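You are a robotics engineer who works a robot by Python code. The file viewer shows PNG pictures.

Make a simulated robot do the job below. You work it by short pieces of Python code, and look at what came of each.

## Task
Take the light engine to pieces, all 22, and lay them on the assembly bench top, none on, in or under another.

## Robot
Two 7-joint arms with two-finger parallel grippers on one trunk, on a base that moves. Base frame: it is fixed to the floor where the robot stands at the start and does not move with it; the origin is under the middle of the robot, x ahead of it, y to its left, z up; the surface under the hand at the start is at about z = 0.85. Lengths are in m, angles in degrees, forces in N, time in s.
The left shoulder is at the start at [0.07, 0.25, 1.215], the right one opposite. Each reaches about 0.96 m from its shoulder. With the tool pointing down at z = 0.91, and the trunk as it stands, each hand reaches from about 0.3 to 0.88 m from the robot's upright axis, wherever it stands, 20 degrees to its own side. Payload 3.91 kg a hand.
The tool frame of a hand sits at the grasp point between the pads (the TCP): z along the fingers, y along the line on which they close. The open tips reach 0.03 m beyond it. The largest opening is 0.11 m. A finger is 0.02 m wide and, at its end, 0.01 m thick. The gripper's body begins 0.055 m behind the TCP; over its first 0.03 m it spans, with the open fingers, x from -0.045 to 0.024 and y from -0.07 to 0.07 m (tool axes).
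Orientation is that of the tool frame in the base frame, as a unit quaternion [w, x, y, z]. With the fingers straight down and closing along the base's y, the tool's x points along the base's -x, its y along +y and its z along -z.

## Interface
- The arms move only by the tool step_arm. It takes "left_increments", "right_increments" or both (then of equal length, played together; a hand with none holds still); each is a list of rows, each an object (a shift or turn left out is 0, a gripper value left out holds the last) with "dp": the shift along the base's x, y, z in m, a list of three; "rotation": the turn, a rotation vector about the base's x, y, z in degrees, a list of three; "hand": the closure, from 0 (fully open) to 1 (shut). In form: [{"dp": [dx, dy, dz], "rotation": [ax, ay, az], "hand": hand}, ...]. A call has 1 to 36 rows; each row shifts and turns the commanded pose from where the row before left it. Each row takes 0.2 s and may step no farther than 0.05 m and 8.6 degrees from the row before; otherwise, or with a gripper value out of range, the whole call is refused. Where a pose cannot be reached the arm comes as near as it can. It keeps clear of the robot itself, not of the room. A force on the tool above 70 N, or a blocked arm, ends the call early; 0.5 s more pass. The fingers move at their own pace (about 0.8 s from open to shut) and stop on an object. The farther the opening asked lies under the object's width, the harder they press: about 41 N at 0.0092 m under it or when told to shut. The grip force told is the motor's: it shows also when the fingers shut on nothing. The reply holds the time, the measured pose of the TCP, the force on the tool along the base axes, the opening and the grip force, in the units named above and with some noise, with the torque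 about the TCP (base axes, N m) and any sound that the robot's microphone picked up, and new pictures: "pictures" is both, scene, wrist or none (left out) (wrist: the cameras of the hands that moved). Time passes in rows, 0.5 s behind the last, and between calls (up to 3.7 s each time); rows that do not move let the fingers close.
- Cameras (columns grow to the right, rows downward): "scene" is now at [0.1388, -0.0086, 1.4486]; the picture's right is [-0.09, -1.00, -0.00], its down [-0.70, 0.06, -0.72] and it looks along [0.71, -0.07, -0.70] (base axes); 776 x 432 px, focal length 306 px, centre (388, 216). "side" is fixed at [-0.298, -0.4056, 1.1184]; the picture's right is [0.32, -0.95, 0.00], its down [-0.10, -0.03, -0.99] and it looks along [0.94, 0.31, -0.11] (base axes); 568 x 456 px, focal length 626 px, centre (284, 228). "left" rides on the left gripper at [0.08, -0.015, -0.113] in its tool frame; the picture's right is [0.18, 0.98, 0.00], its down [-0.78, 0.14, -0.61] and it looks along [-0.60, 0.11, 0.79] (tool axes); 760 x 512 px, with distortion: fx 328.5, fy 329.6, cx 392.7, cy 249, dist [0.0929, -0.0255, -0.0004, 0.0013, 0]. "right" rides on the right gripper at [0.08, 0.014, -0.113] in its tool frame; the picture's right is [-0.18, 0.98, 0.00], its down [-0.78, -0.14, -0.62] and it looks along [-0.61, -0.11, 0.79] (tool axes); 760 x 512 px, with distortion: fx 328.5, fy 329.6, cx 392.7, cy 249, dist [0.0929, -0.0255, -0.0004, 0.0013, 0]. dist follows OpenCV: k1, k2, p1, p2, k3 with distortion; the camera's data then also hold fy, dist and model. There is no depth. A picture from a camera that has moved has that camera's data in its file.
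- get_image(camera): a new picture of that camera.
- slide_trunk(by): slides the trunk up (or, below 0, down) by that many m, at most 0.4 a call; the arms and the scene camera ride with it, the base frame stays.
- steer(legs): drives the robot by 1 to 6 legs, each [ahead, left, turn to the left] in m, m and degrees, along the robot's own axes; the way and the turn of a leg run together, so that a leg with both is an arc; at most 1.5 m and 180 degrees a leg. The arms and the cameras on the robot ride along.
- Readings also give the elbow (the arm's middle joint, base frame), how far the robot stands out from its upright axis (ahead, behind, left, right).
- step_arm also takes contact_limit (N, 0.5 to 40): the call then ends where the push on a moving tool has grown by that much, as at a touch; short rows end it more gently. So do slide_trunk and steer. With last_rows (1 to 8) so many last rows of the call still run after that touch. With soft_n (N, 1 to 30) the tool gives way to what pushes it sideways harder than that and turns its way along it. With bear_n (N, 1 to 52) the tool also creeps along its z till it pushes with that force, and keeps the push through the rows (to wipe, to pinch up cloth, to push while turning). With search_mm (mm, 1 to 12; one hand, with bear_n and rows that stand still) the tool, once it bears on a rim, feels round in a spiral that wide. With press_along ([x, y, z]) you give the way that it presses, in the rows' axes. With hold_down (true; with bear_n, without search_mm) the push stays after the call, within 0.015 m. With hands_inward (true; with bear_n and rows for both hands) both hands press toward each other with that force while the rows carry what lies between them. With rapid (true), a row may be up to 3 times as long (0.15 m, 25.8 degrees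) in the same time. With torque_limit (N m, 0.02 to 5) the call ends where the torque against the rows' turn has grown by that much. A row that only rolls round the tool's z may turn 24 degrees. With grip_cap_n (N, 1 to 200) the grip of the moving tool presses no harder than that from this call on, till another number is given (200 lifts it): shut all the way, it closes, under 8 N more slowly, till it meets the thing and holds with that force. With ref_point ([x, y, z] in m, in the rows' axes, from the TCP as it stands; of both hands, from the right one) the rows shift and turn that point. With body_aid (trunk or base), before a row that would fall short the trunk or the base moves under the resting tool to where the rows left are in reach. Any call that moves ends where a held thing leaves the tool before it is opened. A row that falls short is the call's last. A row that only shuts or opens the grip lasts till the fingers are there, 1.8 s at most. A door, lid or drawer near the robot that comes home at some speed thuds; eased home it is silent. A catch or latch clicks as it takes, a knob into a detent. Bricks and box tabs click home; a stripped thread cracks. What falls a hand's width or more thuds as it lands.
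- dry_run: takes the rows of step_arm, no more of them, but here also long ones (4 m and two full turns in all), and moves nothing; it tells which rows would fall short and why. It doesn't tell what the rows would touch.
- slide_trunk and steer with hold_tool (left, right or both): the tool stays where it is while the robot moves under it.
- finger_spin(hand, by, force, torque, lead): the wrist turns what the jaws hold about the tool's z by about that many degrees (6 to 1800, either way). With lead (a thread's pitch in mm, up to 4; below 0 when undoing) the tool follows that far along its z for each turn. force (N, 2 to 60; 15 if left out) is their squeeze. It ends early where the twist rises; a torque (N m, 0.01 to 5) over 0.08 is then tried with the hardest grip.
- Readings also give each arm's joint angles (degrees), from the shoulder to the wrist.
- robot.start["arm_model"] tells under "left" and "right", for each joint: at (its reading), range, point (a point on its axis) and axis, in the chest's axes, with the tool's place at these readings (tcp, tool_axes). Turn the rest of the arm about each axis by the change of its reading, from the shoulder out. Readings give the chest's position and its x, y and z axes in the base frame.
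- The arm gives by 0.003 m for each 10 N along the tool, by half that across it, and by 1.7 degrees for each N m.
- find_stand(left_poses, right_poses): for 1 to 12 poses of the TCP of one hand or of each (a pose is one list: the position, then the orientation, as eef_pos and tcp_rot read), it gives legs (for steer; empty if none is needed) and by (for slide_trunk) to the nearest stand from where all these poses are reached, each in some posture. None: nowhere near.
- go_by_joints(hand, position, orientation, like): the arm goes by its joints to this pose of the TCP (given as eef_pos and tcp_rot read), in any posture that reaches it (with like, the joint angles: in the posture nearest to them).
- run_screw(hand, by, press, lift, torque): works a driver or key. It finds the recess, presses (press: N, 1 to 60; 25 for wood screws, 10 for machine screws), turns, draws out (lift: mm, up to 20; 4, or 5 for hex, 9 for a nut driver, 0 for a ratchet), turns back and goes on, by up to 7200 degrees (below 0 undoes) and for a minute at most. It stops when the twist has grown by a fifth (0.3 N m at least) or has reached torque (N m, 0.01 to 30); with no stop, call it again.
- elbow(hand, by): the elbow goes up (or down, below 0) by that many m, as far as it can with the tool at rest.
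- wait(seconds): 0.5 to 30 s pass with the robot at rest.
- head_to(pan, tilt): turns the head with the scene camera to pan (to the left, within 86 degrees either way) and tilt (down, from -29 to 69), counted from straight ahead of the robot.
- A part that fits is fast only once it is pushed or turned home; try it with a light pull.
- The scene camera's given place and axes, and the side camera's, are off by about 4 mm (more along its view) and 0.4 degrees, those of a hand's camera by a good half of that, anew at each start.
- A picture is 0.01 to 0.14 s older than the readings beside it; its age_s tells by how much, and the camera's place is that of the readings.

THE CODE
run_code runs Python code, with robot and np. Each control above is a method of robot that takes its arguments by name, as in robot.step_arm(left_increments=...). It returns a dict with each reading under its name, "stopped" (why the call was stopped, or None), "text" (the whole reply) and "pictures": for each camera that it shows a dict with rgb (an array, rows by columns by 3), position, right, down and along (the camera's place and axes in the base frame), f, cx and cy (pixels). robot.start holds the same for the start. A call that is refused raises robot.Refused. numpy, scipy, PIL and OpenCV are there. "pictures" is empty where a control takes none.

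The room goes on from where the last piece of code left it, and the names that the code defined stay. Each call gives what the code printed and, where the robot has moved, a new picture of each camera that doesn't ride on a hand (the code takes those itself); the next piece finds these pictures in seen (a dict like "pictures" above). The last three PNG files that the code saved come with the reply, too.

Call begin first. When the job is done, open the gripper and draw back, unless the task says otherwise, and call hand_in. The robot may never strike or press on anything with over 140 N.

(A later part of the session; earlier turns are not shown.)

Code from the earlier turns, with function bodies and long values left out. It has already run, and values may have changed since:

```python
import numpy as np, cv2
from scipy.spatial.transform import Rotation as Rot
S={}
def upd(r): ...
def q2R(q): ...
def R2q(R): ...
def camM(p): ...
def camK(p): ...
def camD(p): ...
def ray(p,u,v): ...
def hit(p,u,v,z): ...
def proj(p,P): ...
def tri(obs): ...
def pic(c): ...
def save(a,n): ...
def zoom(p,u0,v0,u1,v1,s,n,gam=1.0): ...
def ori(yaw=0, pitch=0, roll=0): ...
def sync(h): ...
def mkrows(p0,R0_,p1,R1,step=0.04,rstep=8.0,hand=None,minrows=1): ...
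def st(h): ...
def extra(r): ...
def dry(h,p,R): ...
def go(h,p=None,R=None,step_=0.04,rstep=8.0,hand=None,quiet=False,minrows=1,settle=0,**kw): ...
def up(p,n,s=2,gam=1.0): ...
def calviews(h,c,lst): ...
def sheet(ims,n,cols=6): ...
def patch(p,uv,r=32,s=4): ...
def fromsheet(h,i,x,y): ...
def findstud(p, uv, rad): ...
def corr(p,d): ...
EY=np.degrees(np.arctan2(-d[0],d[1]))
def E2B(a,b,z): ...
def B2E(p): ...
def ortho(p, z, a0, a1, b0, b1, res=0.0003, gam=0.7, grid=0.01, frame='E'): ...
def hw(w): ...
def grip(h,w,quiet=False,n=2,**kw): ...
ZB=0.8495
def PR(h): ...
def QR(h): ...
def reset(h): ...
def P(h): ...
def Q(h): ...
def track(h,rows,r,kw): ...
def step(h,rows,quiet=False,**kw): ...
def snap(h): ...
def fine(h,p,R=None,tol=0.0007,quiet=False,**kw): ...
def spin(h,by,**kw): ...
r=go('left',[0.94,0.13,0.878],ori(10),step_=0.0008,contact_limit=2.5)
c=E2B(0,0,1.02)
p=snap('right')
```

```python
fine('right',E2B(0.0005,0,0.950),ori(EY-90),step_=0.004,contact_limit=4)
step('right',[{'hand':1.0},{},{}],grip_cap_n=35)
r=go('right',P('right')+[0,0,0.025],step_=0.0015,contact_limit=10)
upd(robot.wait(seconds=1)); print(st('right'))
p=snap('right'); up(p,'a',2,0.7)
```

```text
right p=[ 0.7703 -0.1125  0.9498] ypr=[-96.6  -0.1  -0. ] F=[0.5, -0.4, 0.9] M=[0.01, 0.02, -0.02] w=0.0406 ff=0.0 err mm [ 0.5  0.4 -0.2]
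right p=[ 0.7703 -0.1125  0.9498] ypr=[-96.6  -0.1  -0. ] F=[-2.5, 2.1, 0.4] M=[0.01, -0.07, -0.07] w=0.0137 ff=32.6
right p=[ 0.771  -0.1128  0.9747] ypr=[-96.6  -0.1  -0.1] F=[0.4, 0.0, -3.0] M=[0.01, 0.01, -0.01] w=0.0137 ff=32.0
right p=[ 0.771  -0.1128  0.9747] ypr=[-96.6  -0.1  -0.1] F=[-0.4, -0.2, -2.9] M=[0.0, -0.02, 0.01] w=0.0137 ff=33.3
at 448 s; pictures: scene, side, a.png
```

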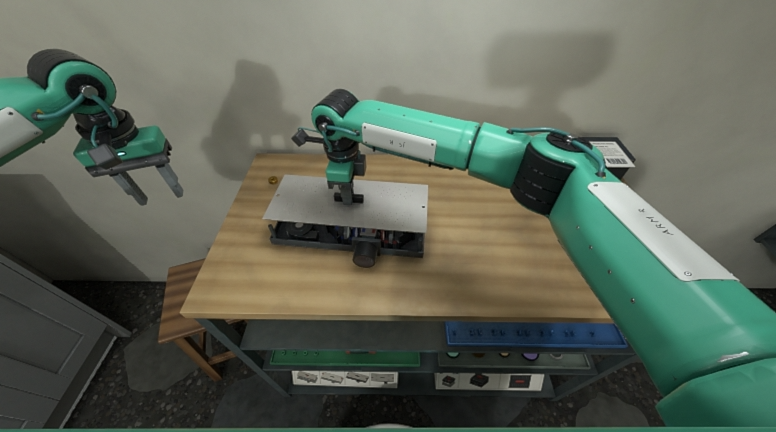

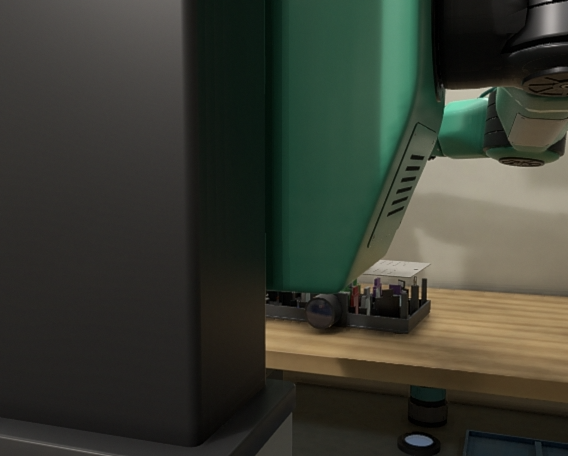

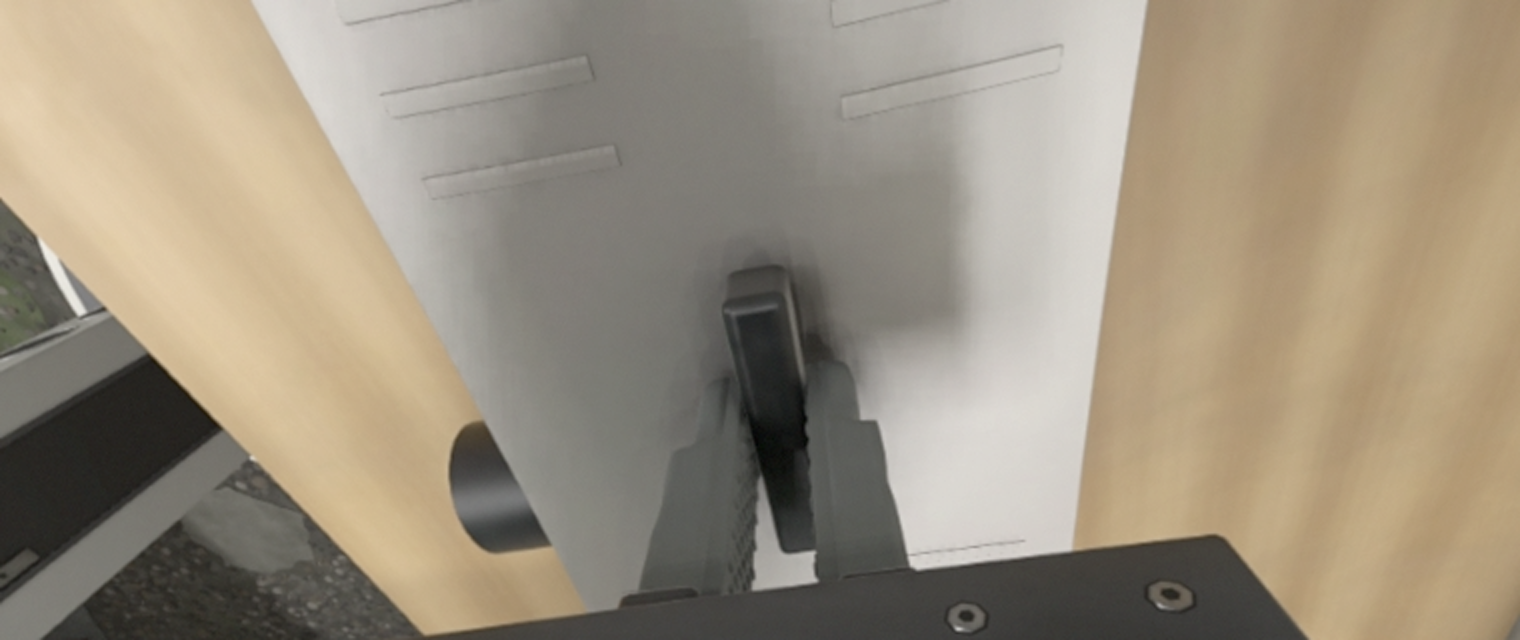

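```python
s=seen['scene']
for uv in [(256,154),(565,155),(180,315),(727,320),(569,156),(580,178),(620,178)]: print(uv,hit(s,*uv,ZB))
go('right',P('right')+[0,0,0.035],step_=0.01)
print(dry('right',[0.955,-0.40,0.89],ori(-90)))
go('right',[0.955,-0.40,1.0],ori(-90),step_=0.02)
fine('right',[0.955,-0.40,0.90],ori(-90),step_=0.015)
r=go('right',[0.955,-0.40,0.878],ori(-90),step_=0.001,contact_limit=4)
```

```text
(256, 154) [1.0886 0.2275 0.8495]
(565, 155) [ 1.0832 -0.7844  0.8495]
(180, 315) [0.54   0.2292 0.8495]
(727, 320) [ 0.5272 -0.903   0.8495]
(569, 156) [ 1.0779 -0.7954  0.8495]
(580, 178) [ 0.9695 -0.7857  0.8495]
(620, 178) [ 0.9695 -0.907   0.8495]
right p=[ 0.7711 -0.1128  1.0103] ypr=[-96.5  -0.1  -0.1] F=[0.7, -0.2, -3.3] M=[-0.01, 0.03, -0.03] w=0.0137 ff=32.6
every row is in reach
right p=[ 0.9556 -0.4009  1.0005] ypr=[-90.    0.    0.1] F=[0.3, 0.1, -3.2] M=[0.02, 0.0, -0.02] w=0.0137 ff=32.0
right p=[ 0.955  -0.3999  0.8997] ypr=[-90.1  -0.    0.1] F=[0.3, 0.1, -3.4] M=[0.01, 0.04, 0.0] w=0.0137 ff=32.7 err mm [-0.   0.1 -0.3]
  >> stopped in row 19 (right hand): the force on the tool changed by as much as was asked; the commanded pose now  []
right p=[ 0.9553 -0.3992  0.8848] ypr=[-90.2   0.    0.2] F=[0.1, -0.6, -1.6] M=[0.14, -0.11, 0.01] w=0.0137 ff=32.4
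at 461 s; pictures: scene, side
```

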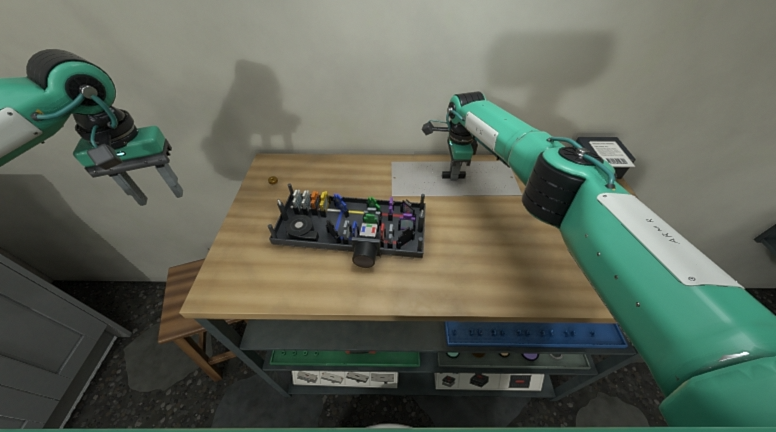

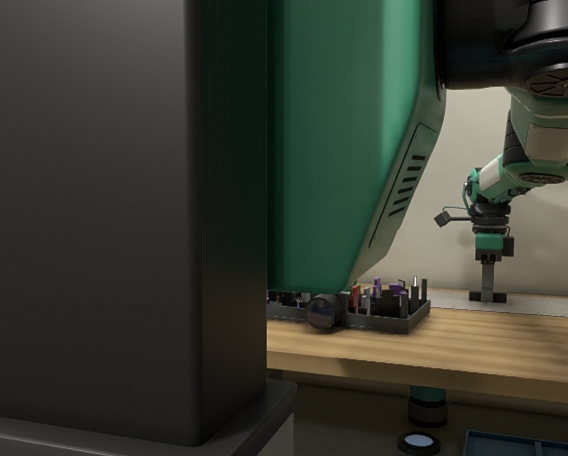

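```python
grip('right',0.05)
go('right',P('right')+[0,0,0.09],step_=0.02)
go('right',[0.80,-0.35,1.03],ori(-20),hand=0.0)
CAMT={'left':np.array([0.08,-0.015,-0.113]),'right':np.array([0.08,0.014,-0.113])}
def camat(h,c,R,**kw):
    return go(h,np.array(c)-R.apply(CAMT[h]),R,settle=1,**kw)
SV=[]
for b in (-0.12,-0.04,0.04,0.12):
    camat('right',E2B(0.0,b,1.085),ori(EY+8,-20)); SV.append(snap('right'))
up(SV[0],'a',2,0.6);up(SV[1],'b',2,0.6);up(SV[3],'c',2,0.6)
```

```text
right p=[ 0.9553 -0.3992  0.8848] ypr=[-90.2   0.    0.2] F=[-0.9, 0.7, -0.4] M=[-0.01, 0.0, -0.02] w=0.0497 ff=0.0
right p=[ 0.9554 -0.4001  0.9749] ypr=[-90.2  -0.1   0.1] F=[0.6, 0.8, -0.2] M=[-0.02, 0.03, 0.0] w=0.0497 ff=0.0
right p=[ 0.7996 -0.3489  1.0293] ypr=[-19.9  -0.   -0.2] F=[-0.6, -0.6, -0.1] M=[0.0, -0.01, 0.03] w=0.1099 ff=0.1
right p=[ 0.7923 -0.2456  0.9519] ypr=[ 1.4 20.2  0.1] F=[-0.6, 0.6, 0.9] M=[0.04, 0.0, 0.0] w=0.1099 ff=0.1
right p=[ 0.8023 -0.1654  0.9512] ypr=[ 1.4 20.1  0. ] F=[0.2, 0.2, -0.3] M=[-0.01, -0.01, 0.03] w=0.1099 ff=0.1
  >>  ['right hand out of reach, approached as far as the arm can: row 2 (row 2: joint 2 at its end (1 is at the shoulder); short by 0.003 m and 0.0 degrees)']
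right p=[ 0.8108 -0.0878  0.9506] ypr=[ 1.8 20.   0.1] F=[-0.8, -0.2, -0.2] M=[0.01, -0.02, 0.01] w=0.1099 ff=0.1
  >>  ['right hand out of reach, approached as far as the arm can: row 1 (row 1: joint 2 at its end (1 is at the shoulder); short by 0.024 m and 0.0 degrees)']
right p=[ 0.8094 -0.0849  0.9498] ypr=[ 1.7 20.   0.2] F=[0.7, 0.5, -0.5] M=[-0.02, 0.01, -0.03] w=0.1099 ff=0.1
at 473 s; pictures: scene, side, a.png, b.png, c.png
```

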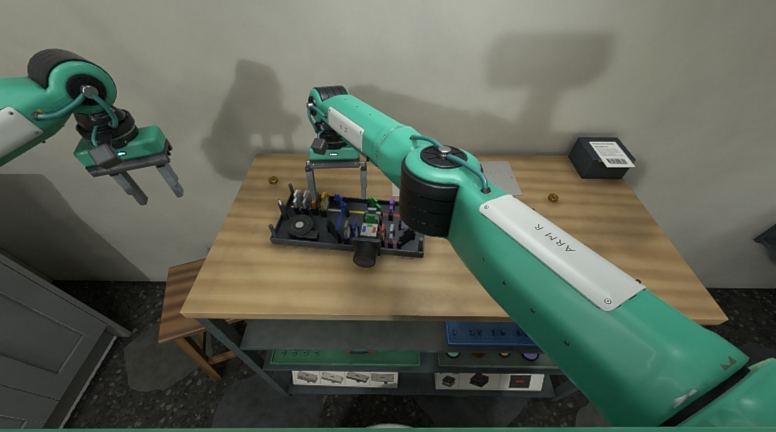

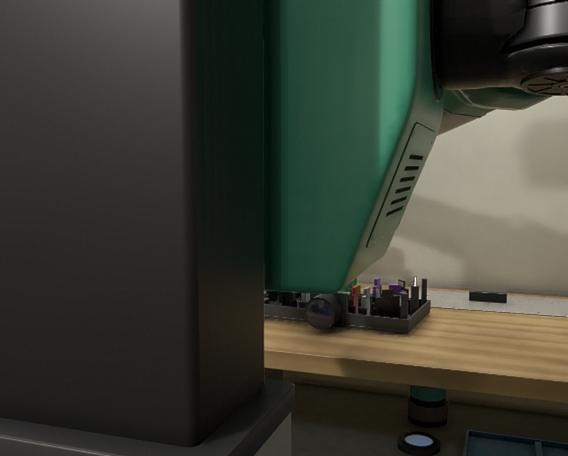

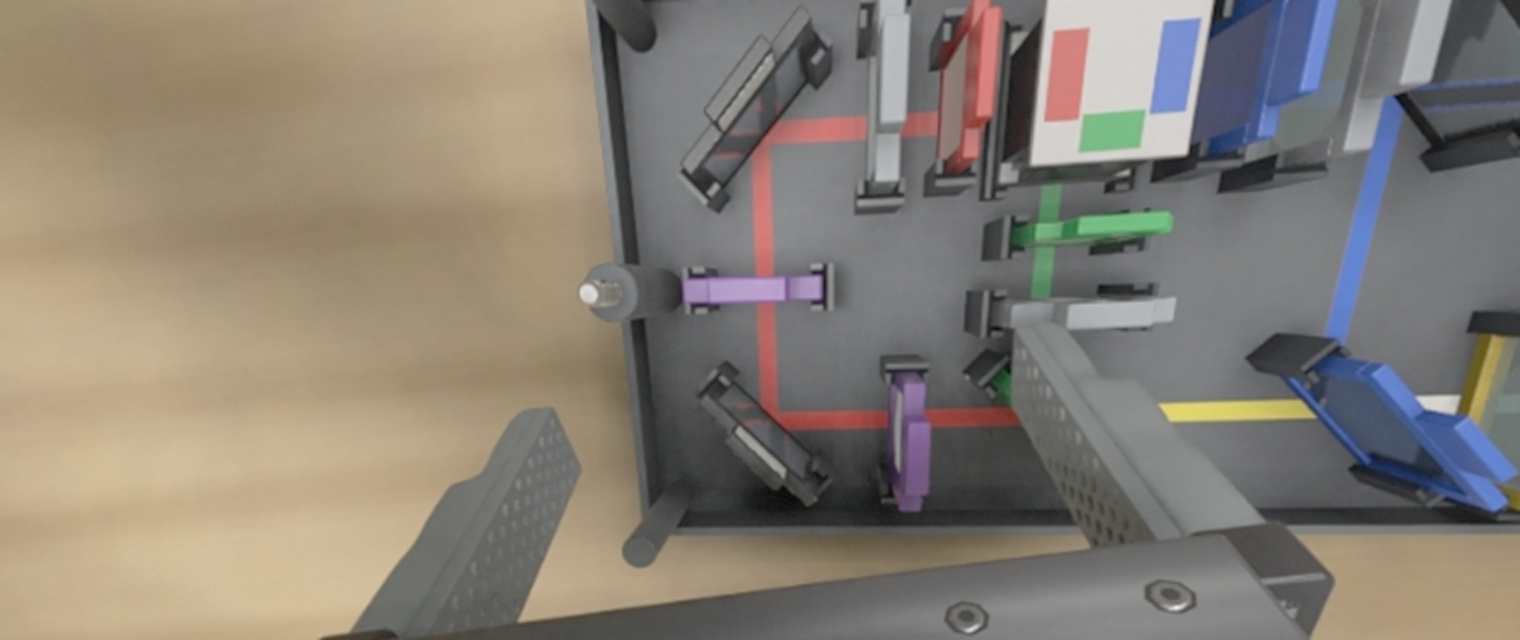

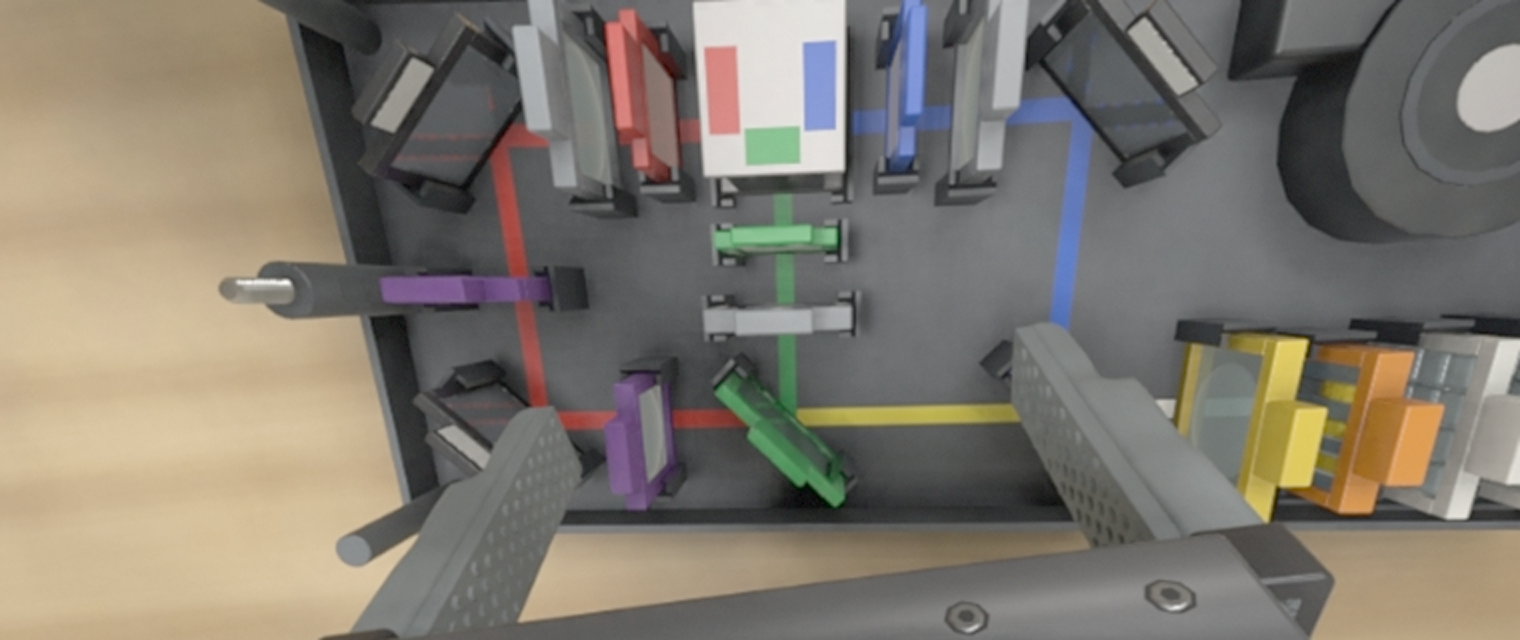

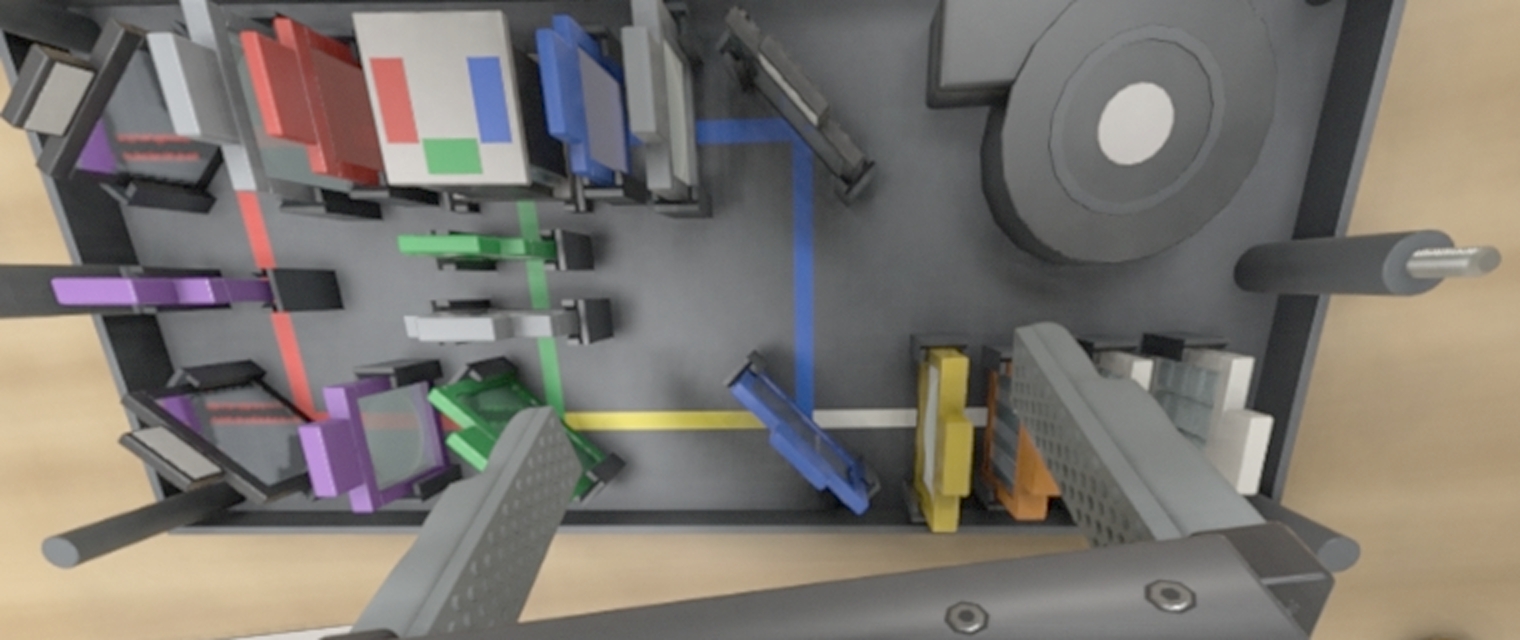

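```python
go('right',P('right')+[0,-0.01,0.05],step_=0.02)
def t2(*o): 
    X,r=tri([(p,u/2-.25,v/2-.25) for p,u,v in o]); return np.round(B2E(X)*1000,1),r
print(t2((SV[0],707,290),(SV[1],383,290),(SV[3],56,291)))
print(t2((SV[0],785,290),(SV[1],465,290),(SV[3],138,291)))
print('stud',t2((SV[0],588,293),(SV[1],228,290)))
print('prism',t2((SV[0],1031,166),(SV[1],703,177),(SV[3],387,185)),t2((SV[0],1191,157),(SV[1],845,173),(SV[3],523,183)))
print('floor',t2((SV[0],769,419),(SV[1],537,419)))
print('greenLCD',t2((SV[0],1172,220),(SV[1],811,234),(SV[3],478,245)))
go('right',[0.76,-0.22,1.02],ori(EY,0))
for a,b,yaw,pit in [(-0.035,-0.10,8,-15),(-0.035,-0.04,8,-15),(0.035,-0.07,8,-15)]:
    camat('right',E2B(a,b,1.115),ori(EY+yaw,pit)); SV.append(snap('right'))
go('right',[0.72,-0.50,1.05],ori(-20))
reset('left')
go('left',[0.76,0.05,1.05],ori(0),hand=0.0)
for a,b,yaw,pit in [(0.035,0.125,-8,-15),(0.035,0.06,-8,-15),(-0.035,0.04,-8,-15)]:
    camat('left',E2B(a,b,1.115),ori(EY+yaw,pit)); SV.append(snap('left'))
go('left',[0.70,0.18,1.06],ori(10))
up(SV[5],'a',2,0.6);up(SV[7],'b',2,0.6);up(SV[9],'c',2,0.6)
```

```text
  pose jump [-3.1 -1.7  2. ]
right p=[ 0.8063 -0.0966  1.0018] ypr=[ 1.8 20.   0.1] F=[0.7, 0.3, -0.4] M=[-0.02, -0.01, -0.01] w=0.1099 ff=0.0
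(array([  -0.8, -148.4,  914.5]), [array([-0.8,  1.7]), array([2.8, 0.8]), array([-3.1, -2.5])])
(array([  -0.6, -129. ,  913.3]), [array([-0.6,  1.1]), array([1.8, 1. ]), array([-2. , -2.1])])
stud (array([  -1.4, -170.7,  934.8]), [array([0. , 0.2]), array([-0.1, -0.3])])
prism (array([-26.3, -69.2, 900.5]), [array([-0.7,  1.6]), array([1. , 1.6]), array([-1.6, -3.1])]) (array([-25.9, -33.5, 901.8]), [array([-0.4,  0.9]), array([0.2, 1.1]), array([-0.6, -2. ])])
floor (array([  40.2, -138.1,  866.1]), [array([0. , 0.6]), array([-0. , -0.6])])
greenLCD (array([-11.5, -41.5, 914.9]), [array([-1. ,  1.9]), array([1. , 1.3]), array([-1.3, -3.1])])
right p=[ 0.7604 -0.2203  1.0204] ypr=[-6.6 -0.1  0.1] F=[-0.2, -0.4, 0.4] M=[0.0, -0.04, 0.0] w=0.1099 ff=0.0
right p=[ 0.7717 -0.2205  0.985 ] ypr=[ 1.4 15.   0. ] F=[-0.1, 0.0, -0.3] M=[0.0, -0.03, -0.02] w=0.1099 ff=0.1
right p=[ 0.7775 -0.1607  0.9845] ypr=[ 1.4 15.   0. ] F=[0.2, 0.6, -0.4] M=[-0.01, -0.01, -0.01] w=0.1099 ff=0.1
right p=[ 0.8443 -0.1992  0.9853] ypr=[ 1.4 15.   0. ] F=[0.1, 0.9, -0.2] M=[0.03, 0.03, 0.02] w=0.1099 ff=0.1
right p=[ 0.7225 -0.5004  1.0496] ypr=[-20.   -0.1   0. ] F=[-0.8, -0.3, 0.1] M=[0.0, -0.03, -0.02] w=0.1099 ff=0.1
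left p=[0.7599 0.0482 1.051 ] ypr=[ 0.1  0.1 -0.1] F=[0.0, 0.1, 0.1] M=[0.02, -0.01, 0.02] w=0.1099 ff=0.0
left p=[0.8684 0.009  0.9843] ypr=[-14.5  15.    0.1] F=[-0.6, 0.4, -0.3] M=[0.01, 0.0, 0.03] w=0.1099 ff=0.1
left p=[ 0.8618 -0.0549  0.9858] ypr=[-14.5  15.    0.1] F=[-0.1, 0.0, -1.4] M=[-0.02, -0.01, -0.01] w=0.1099 ff=0.0
left p=[ 0.79   -0.0672  0.9851] ypr=[-14.5  15.    0.1] F=[-0.1, -0.3, -0.4] M=[0.0, -0.01, 0.02] w=0.1099 ff=0.0
left p=[0.6989 0.1805 1.0603] ypr=[10.   0.1 -0.1] F=[0.3, 0.7, 0.0] M=[-0.02, -0.03, 0.02] w=0.1099 ff=0.1
at 491 s; pictures: scene, side, a.png, b.png, c.png
```

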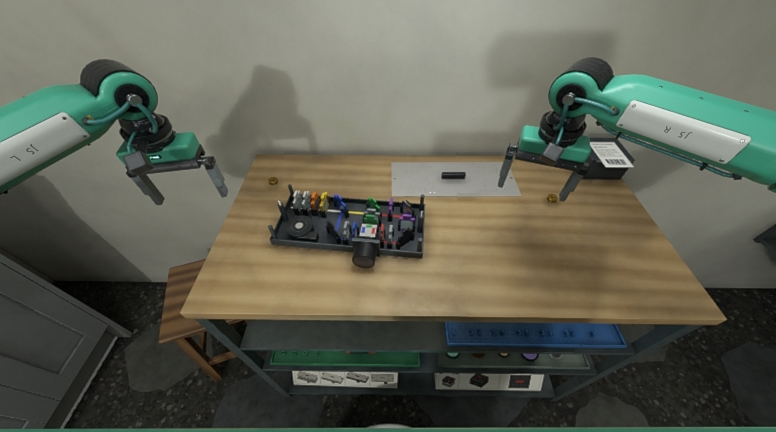

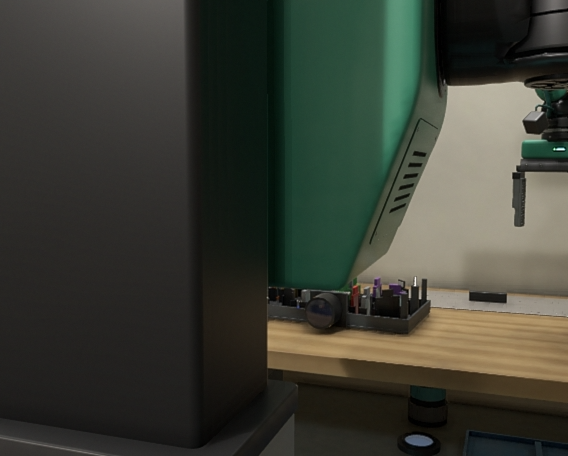

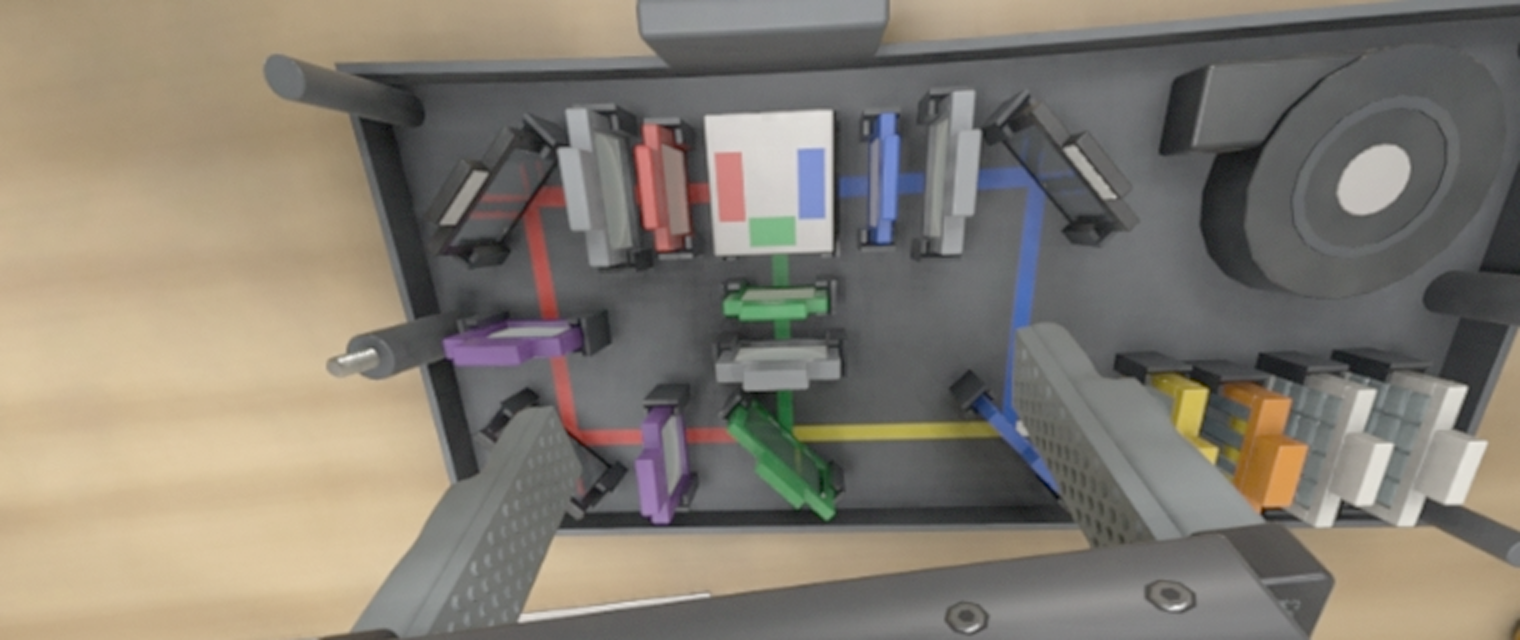

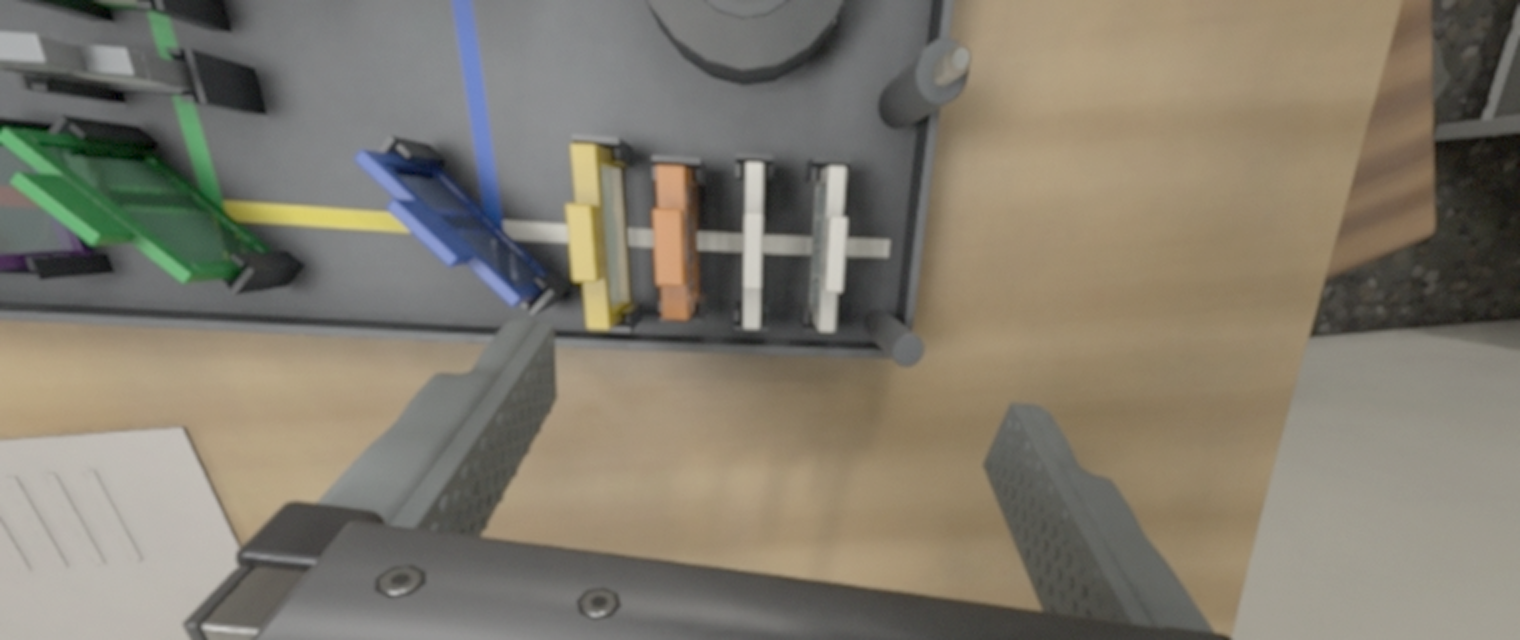

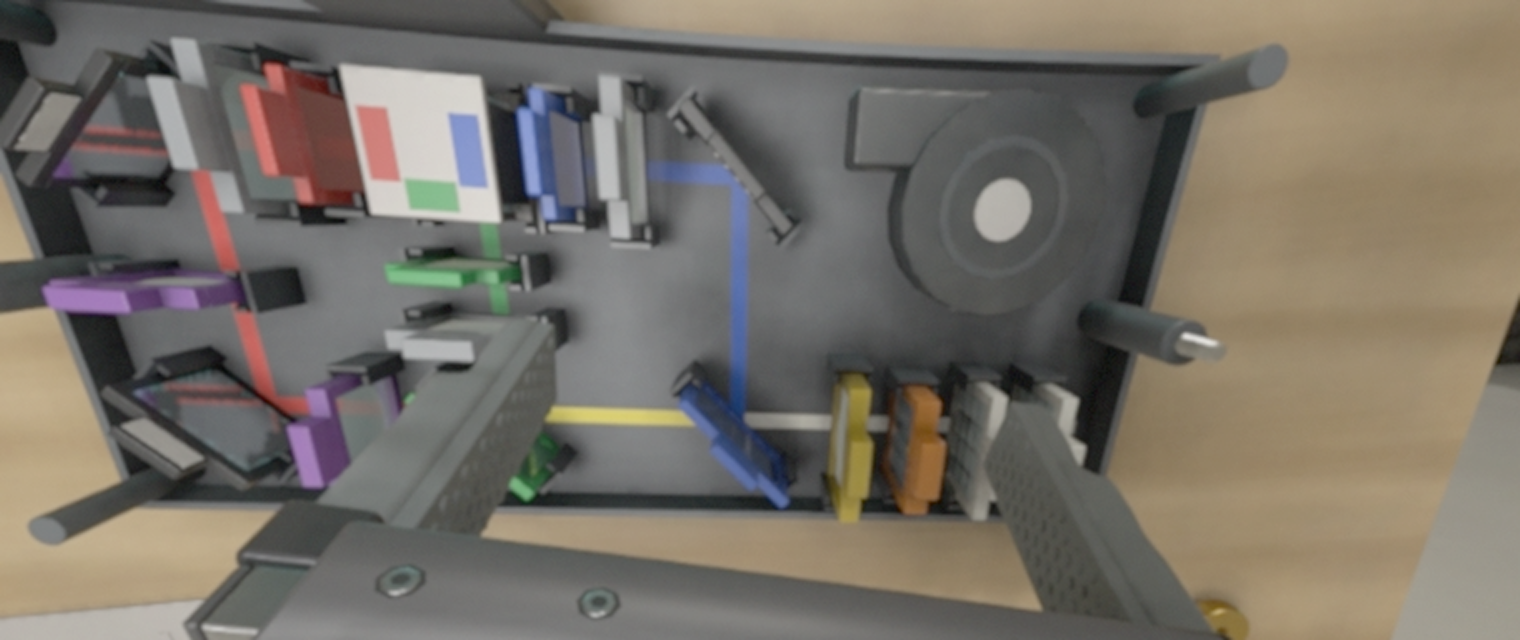

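```python
ZT=0.913
save(np.hstack([ortho(SV[i],ZT,-0.08,0.08,-0.18,0.02,0.00025,0.55) for i in (4,6)]),'a')
save(np.hstack([ortho(SV[i],ZT,-0.08,0.08,-0.02,0.18,0.00025,0.55) for i in (7,9)]),'b')
save(np.hstack([ortho(SV[i],ZT,-0.08,0.08,-0.14,0.06,0.00025,0.55) for i in (5,8)]),'c')
```

```text
at 491 s; pictures: a.png, b.png, c.png
```

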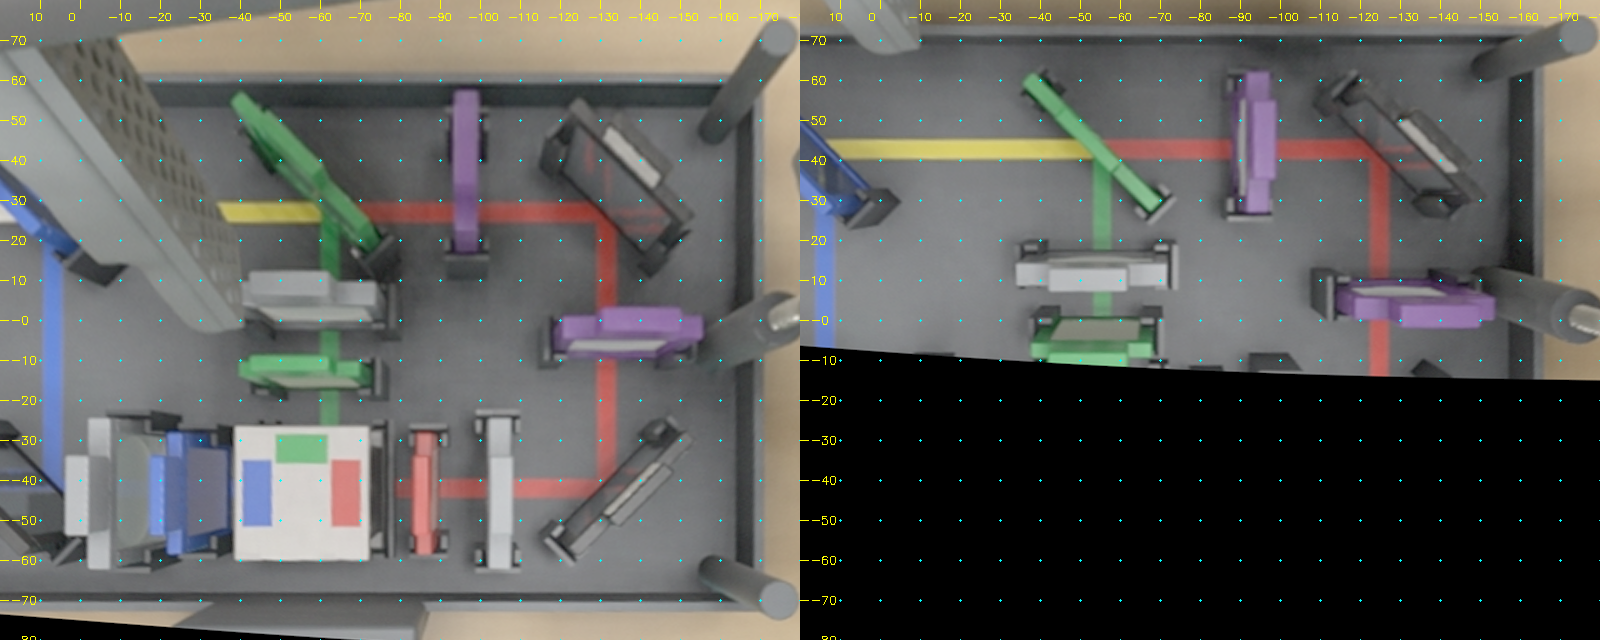

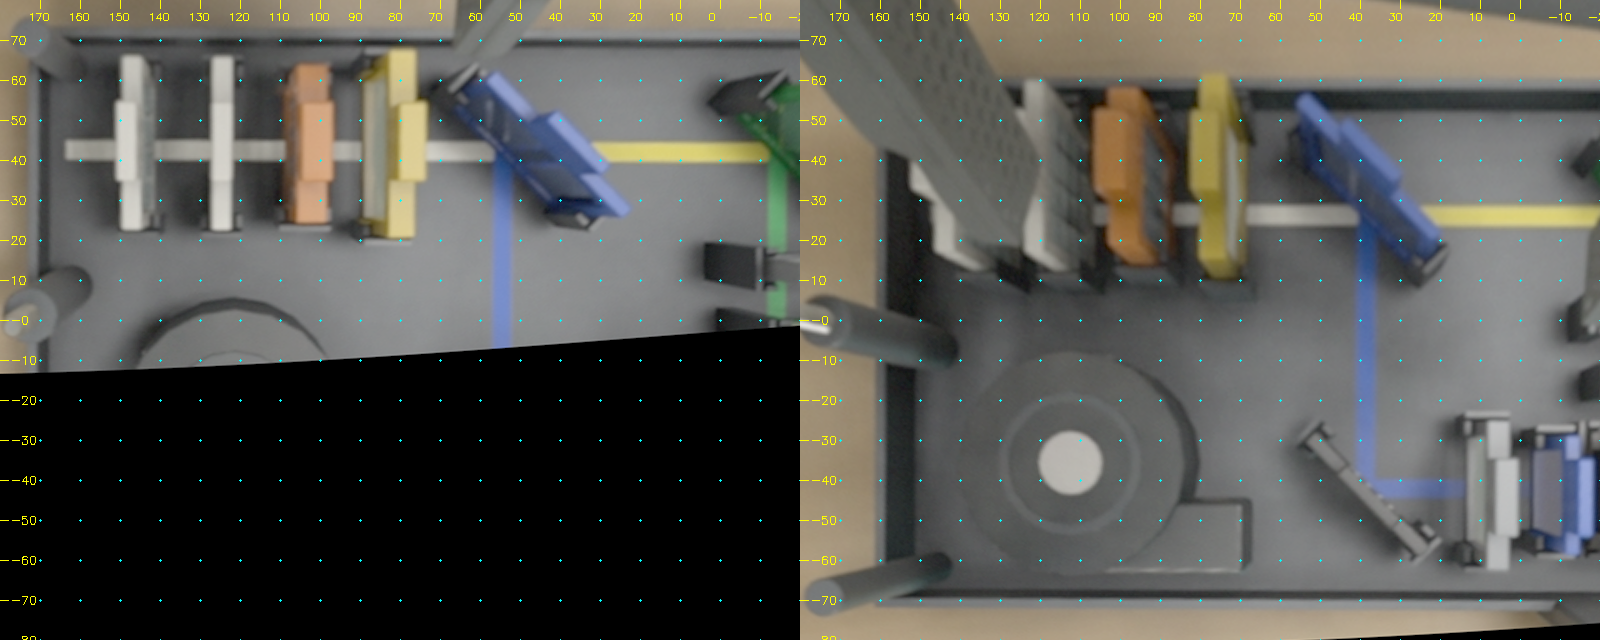

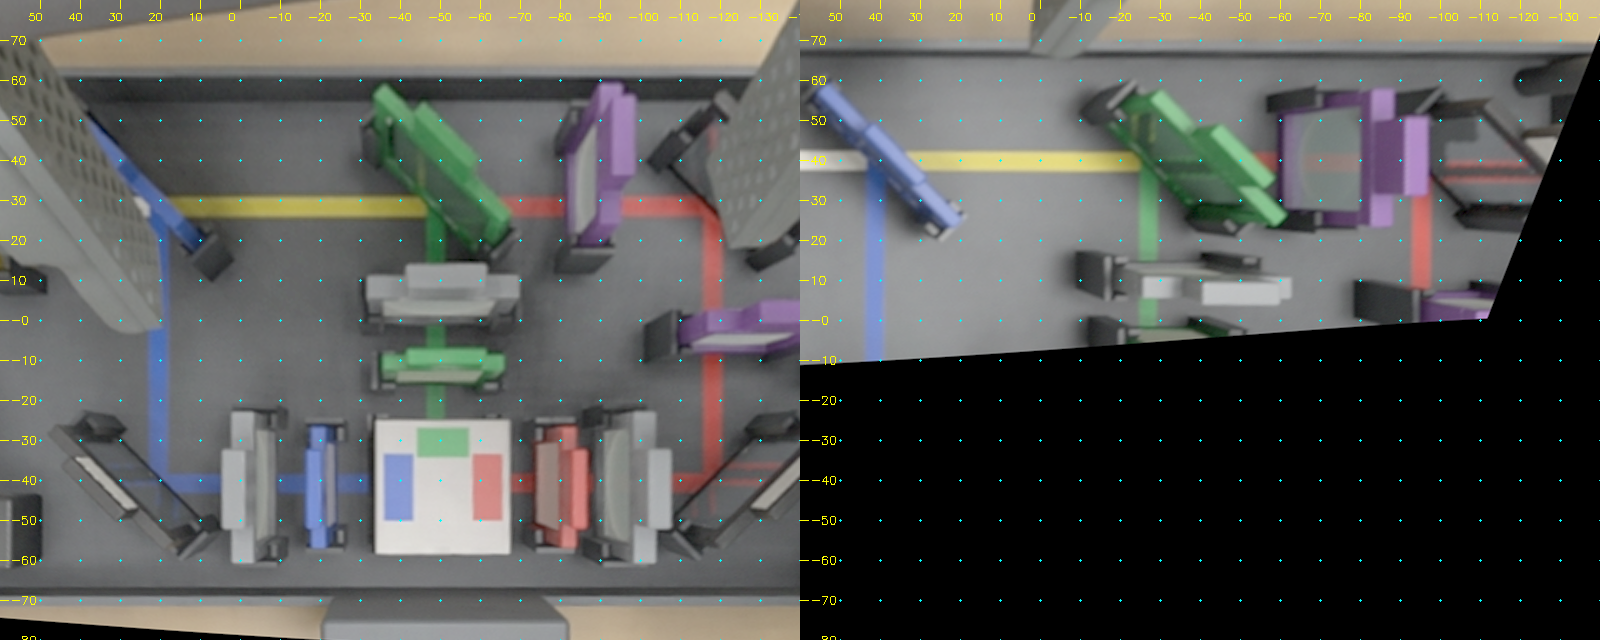

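```python
# name: a,b (mm), direction of plate in engine frame (deg from a), thickness mm
PT={'FLG':[9.5,-52,90,6],'FLR':[-43.5,-105,0,6],'FLB':[-43.5,1.5,0,6],
    'LR':[-43.5,-85,0,4],'LG':[-10.5,-52,90,4],'LB':[-43.5,-18.5,0,4],
    'RL1':[44.5,-96,0,6],'RL2':[0.5,-140,90,6],
    'MR1':[44.5,-140,45,4],'MR2':[-43.5,-140,-45,4],'MB':[-43.5,36,45,4],
    'DG':[44.5,-52,45,4],'DB':[44.5,36,45,4],
    'CO':[44.5,76.5,0,7],'PC':[44.5,100,0,8],'FE2':[44.5,124,0,5],'FE1':[44.5,148,0,5]}
def yawof(h,nm):
    d=PT[nm][2]
    if h=='right': y={0:0,90:-90,45:-135,-45:-45}[d]
    else: y={0:0,90:90,45:45,-45:135}[d]
    return EY+y
def tabpos(nm,z): return E2B(PT[nm][0]/1000,PT[nm][1]/1000,z)
def local(p,c,yaw,z,rx=0.035,ry=0.035,res=0.0001,gam=0.55,box=None):
    # rectified view round c: up=hand's forward, left=hand's left; ticks each 5 mm
    A=np.arange(rx,-rx,-res); B=np.arange(ry,-ry,-res); bb,aa=np.meshgrid(B,A)
    X=Rot.from_euler('z',yaw,degrees=True).apply(np.stack([aa,bb,0*aa],-1).reshape(-1,3))+[c[0],c[1],z]
    uv=proj(p,X).reshape(len(A),len(B),2).astype(np.float32)
    im=cv2.remap(p['rgb'],uv[...,0],uv[...,1],cv2.INTER_CUBIC)
    im=np.ascontiguousarray((255*(im/255.)**gam).astype(np.uint8))
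    px=lambda a,b:(int(round((ry-b)/res)),int(round((rx-a)/res)))
    for a in np.arange(-0.03,0.031,0.005):
        for b in np.arange(-0.03,0.031,0.005): cv2.circle(im,px(a,b),1,(0,255,255),-1)
    if box: cv2.rectangle(im,px(box[0],box[1]),px(-box[0],-box[1]),(255,0,0),1)
    return im
def hover(h,nm,n='a',extra_w=0.0055):
    y=yawof(h,nm); t=PT[nm][3]/1000
    if P(h)[2]<0.985: go(h,[P(h)[0],P(h)[1],1.0],quiet=True)
    go(h,tabpos(nm,1.01),ori(y),hand=hw(t+extra_w),quiet=True)
    fine(h,tabpos(nm,0.985),ori(y),step_=0.01)
    p=snap(h); im=local(p,tabpos(nm,0),y,ZT,box=(0.01,t/2))
    raw=cv2.resize((255*(p['rgb'][40:320,250:530]/255.)**0.6).astype(np.uint8),(im.shape[0],im.shape[0]),interpolation=cv2.INTER_CUBIC)
    save(np.hstack([im,raw]),n); return p
p=hover('right','FLG')
```

```text
right p=[ 0.7727 -0.1654  0.9852] ypr=[-96.5  -0.   -0. ] F=[0.1, -1.1, 1.0] M=[0.0, -0.03, 0.0] w=0.0122 ff=0.0 err mm [-0.1  0.2  0.2]
at 495 s; pictures: scene, side, a.png
```

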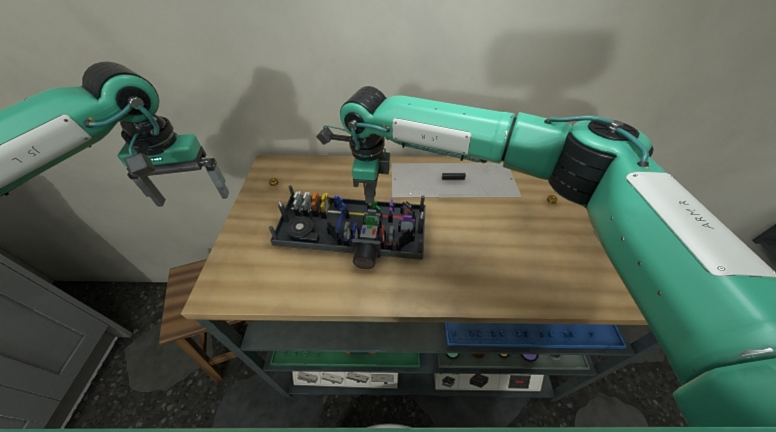

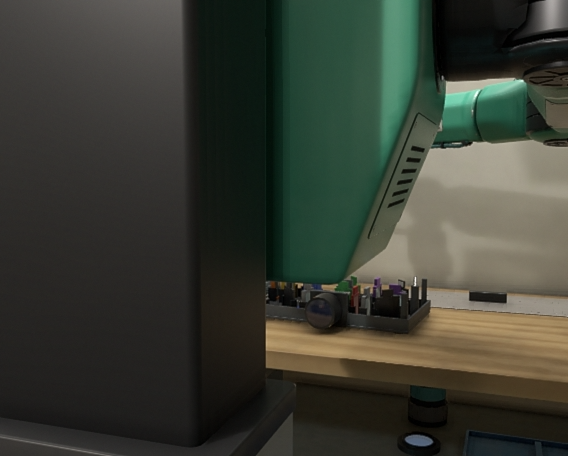

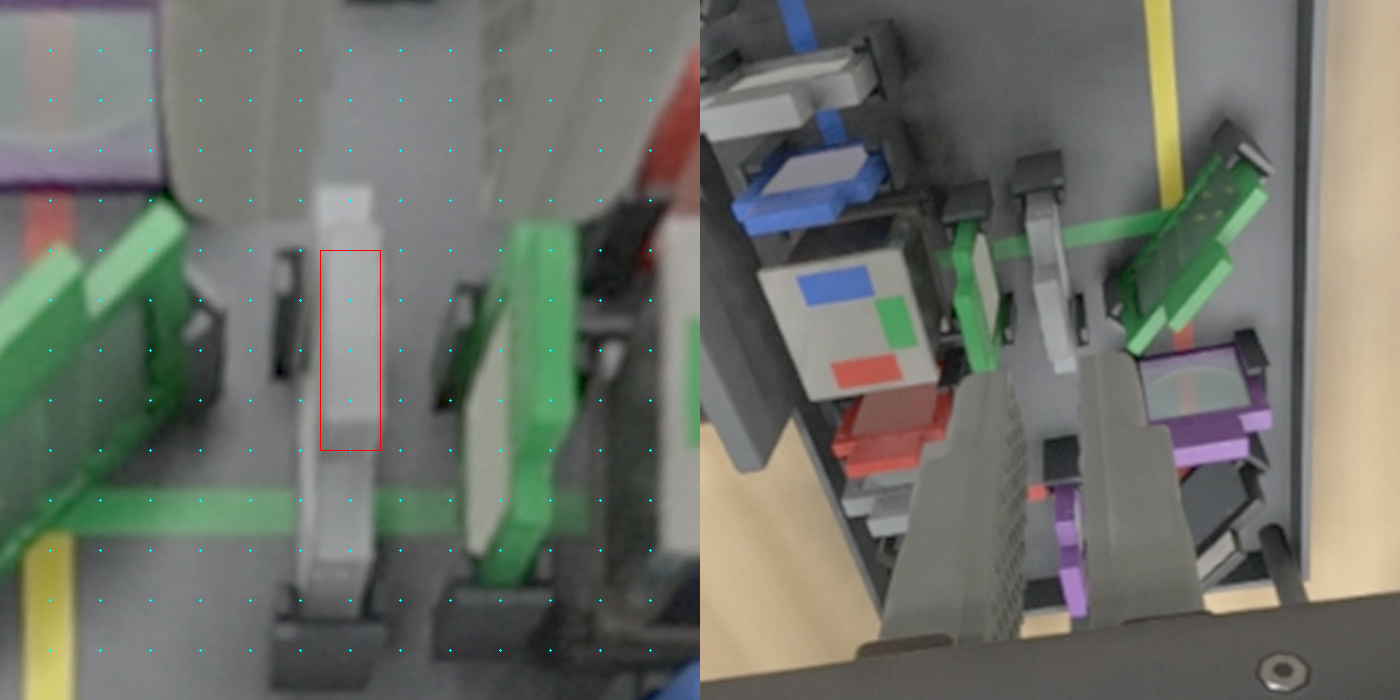

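```python
def descend(h,nm,zt=0.932):
    y=yawof(h,nm)
    fine(h,tabpos(nm,0.95),ori(y),step_=0.01,quiet=True)
    r=go(h,tabpos(nm,zt),ori(y),step_=0.0015,contact_limit=2.5)
    return r
r=descend('right','FLG')
p=snap('right'); up(p,'a',2,0.6)
if not r['stopped']:
    step('right',[{'hand':1.0},{},{}],grip_cap_n=15)
    p=snap('right'); up(p,'b',2,0.6)
```

```text
right p=[ 0.773  -0.1654  0.9325] ypr=[-96.6  -0.   -0. ] F=[0.0, -1.0, 0.8] M=[0.0, 0.0, -0.01] w=0.0122 ff=0.1
right p=[ 0.773  -0.1654  0.9325] ypr=[-96.6  -0.   -0. ] F=[-0.2, 0.3, 0.5] M=[-0.03, 0.05, -0.01] w=0.0052 ff=16.5
at 500 s; pictures: scene, side, a.png, b.png
```

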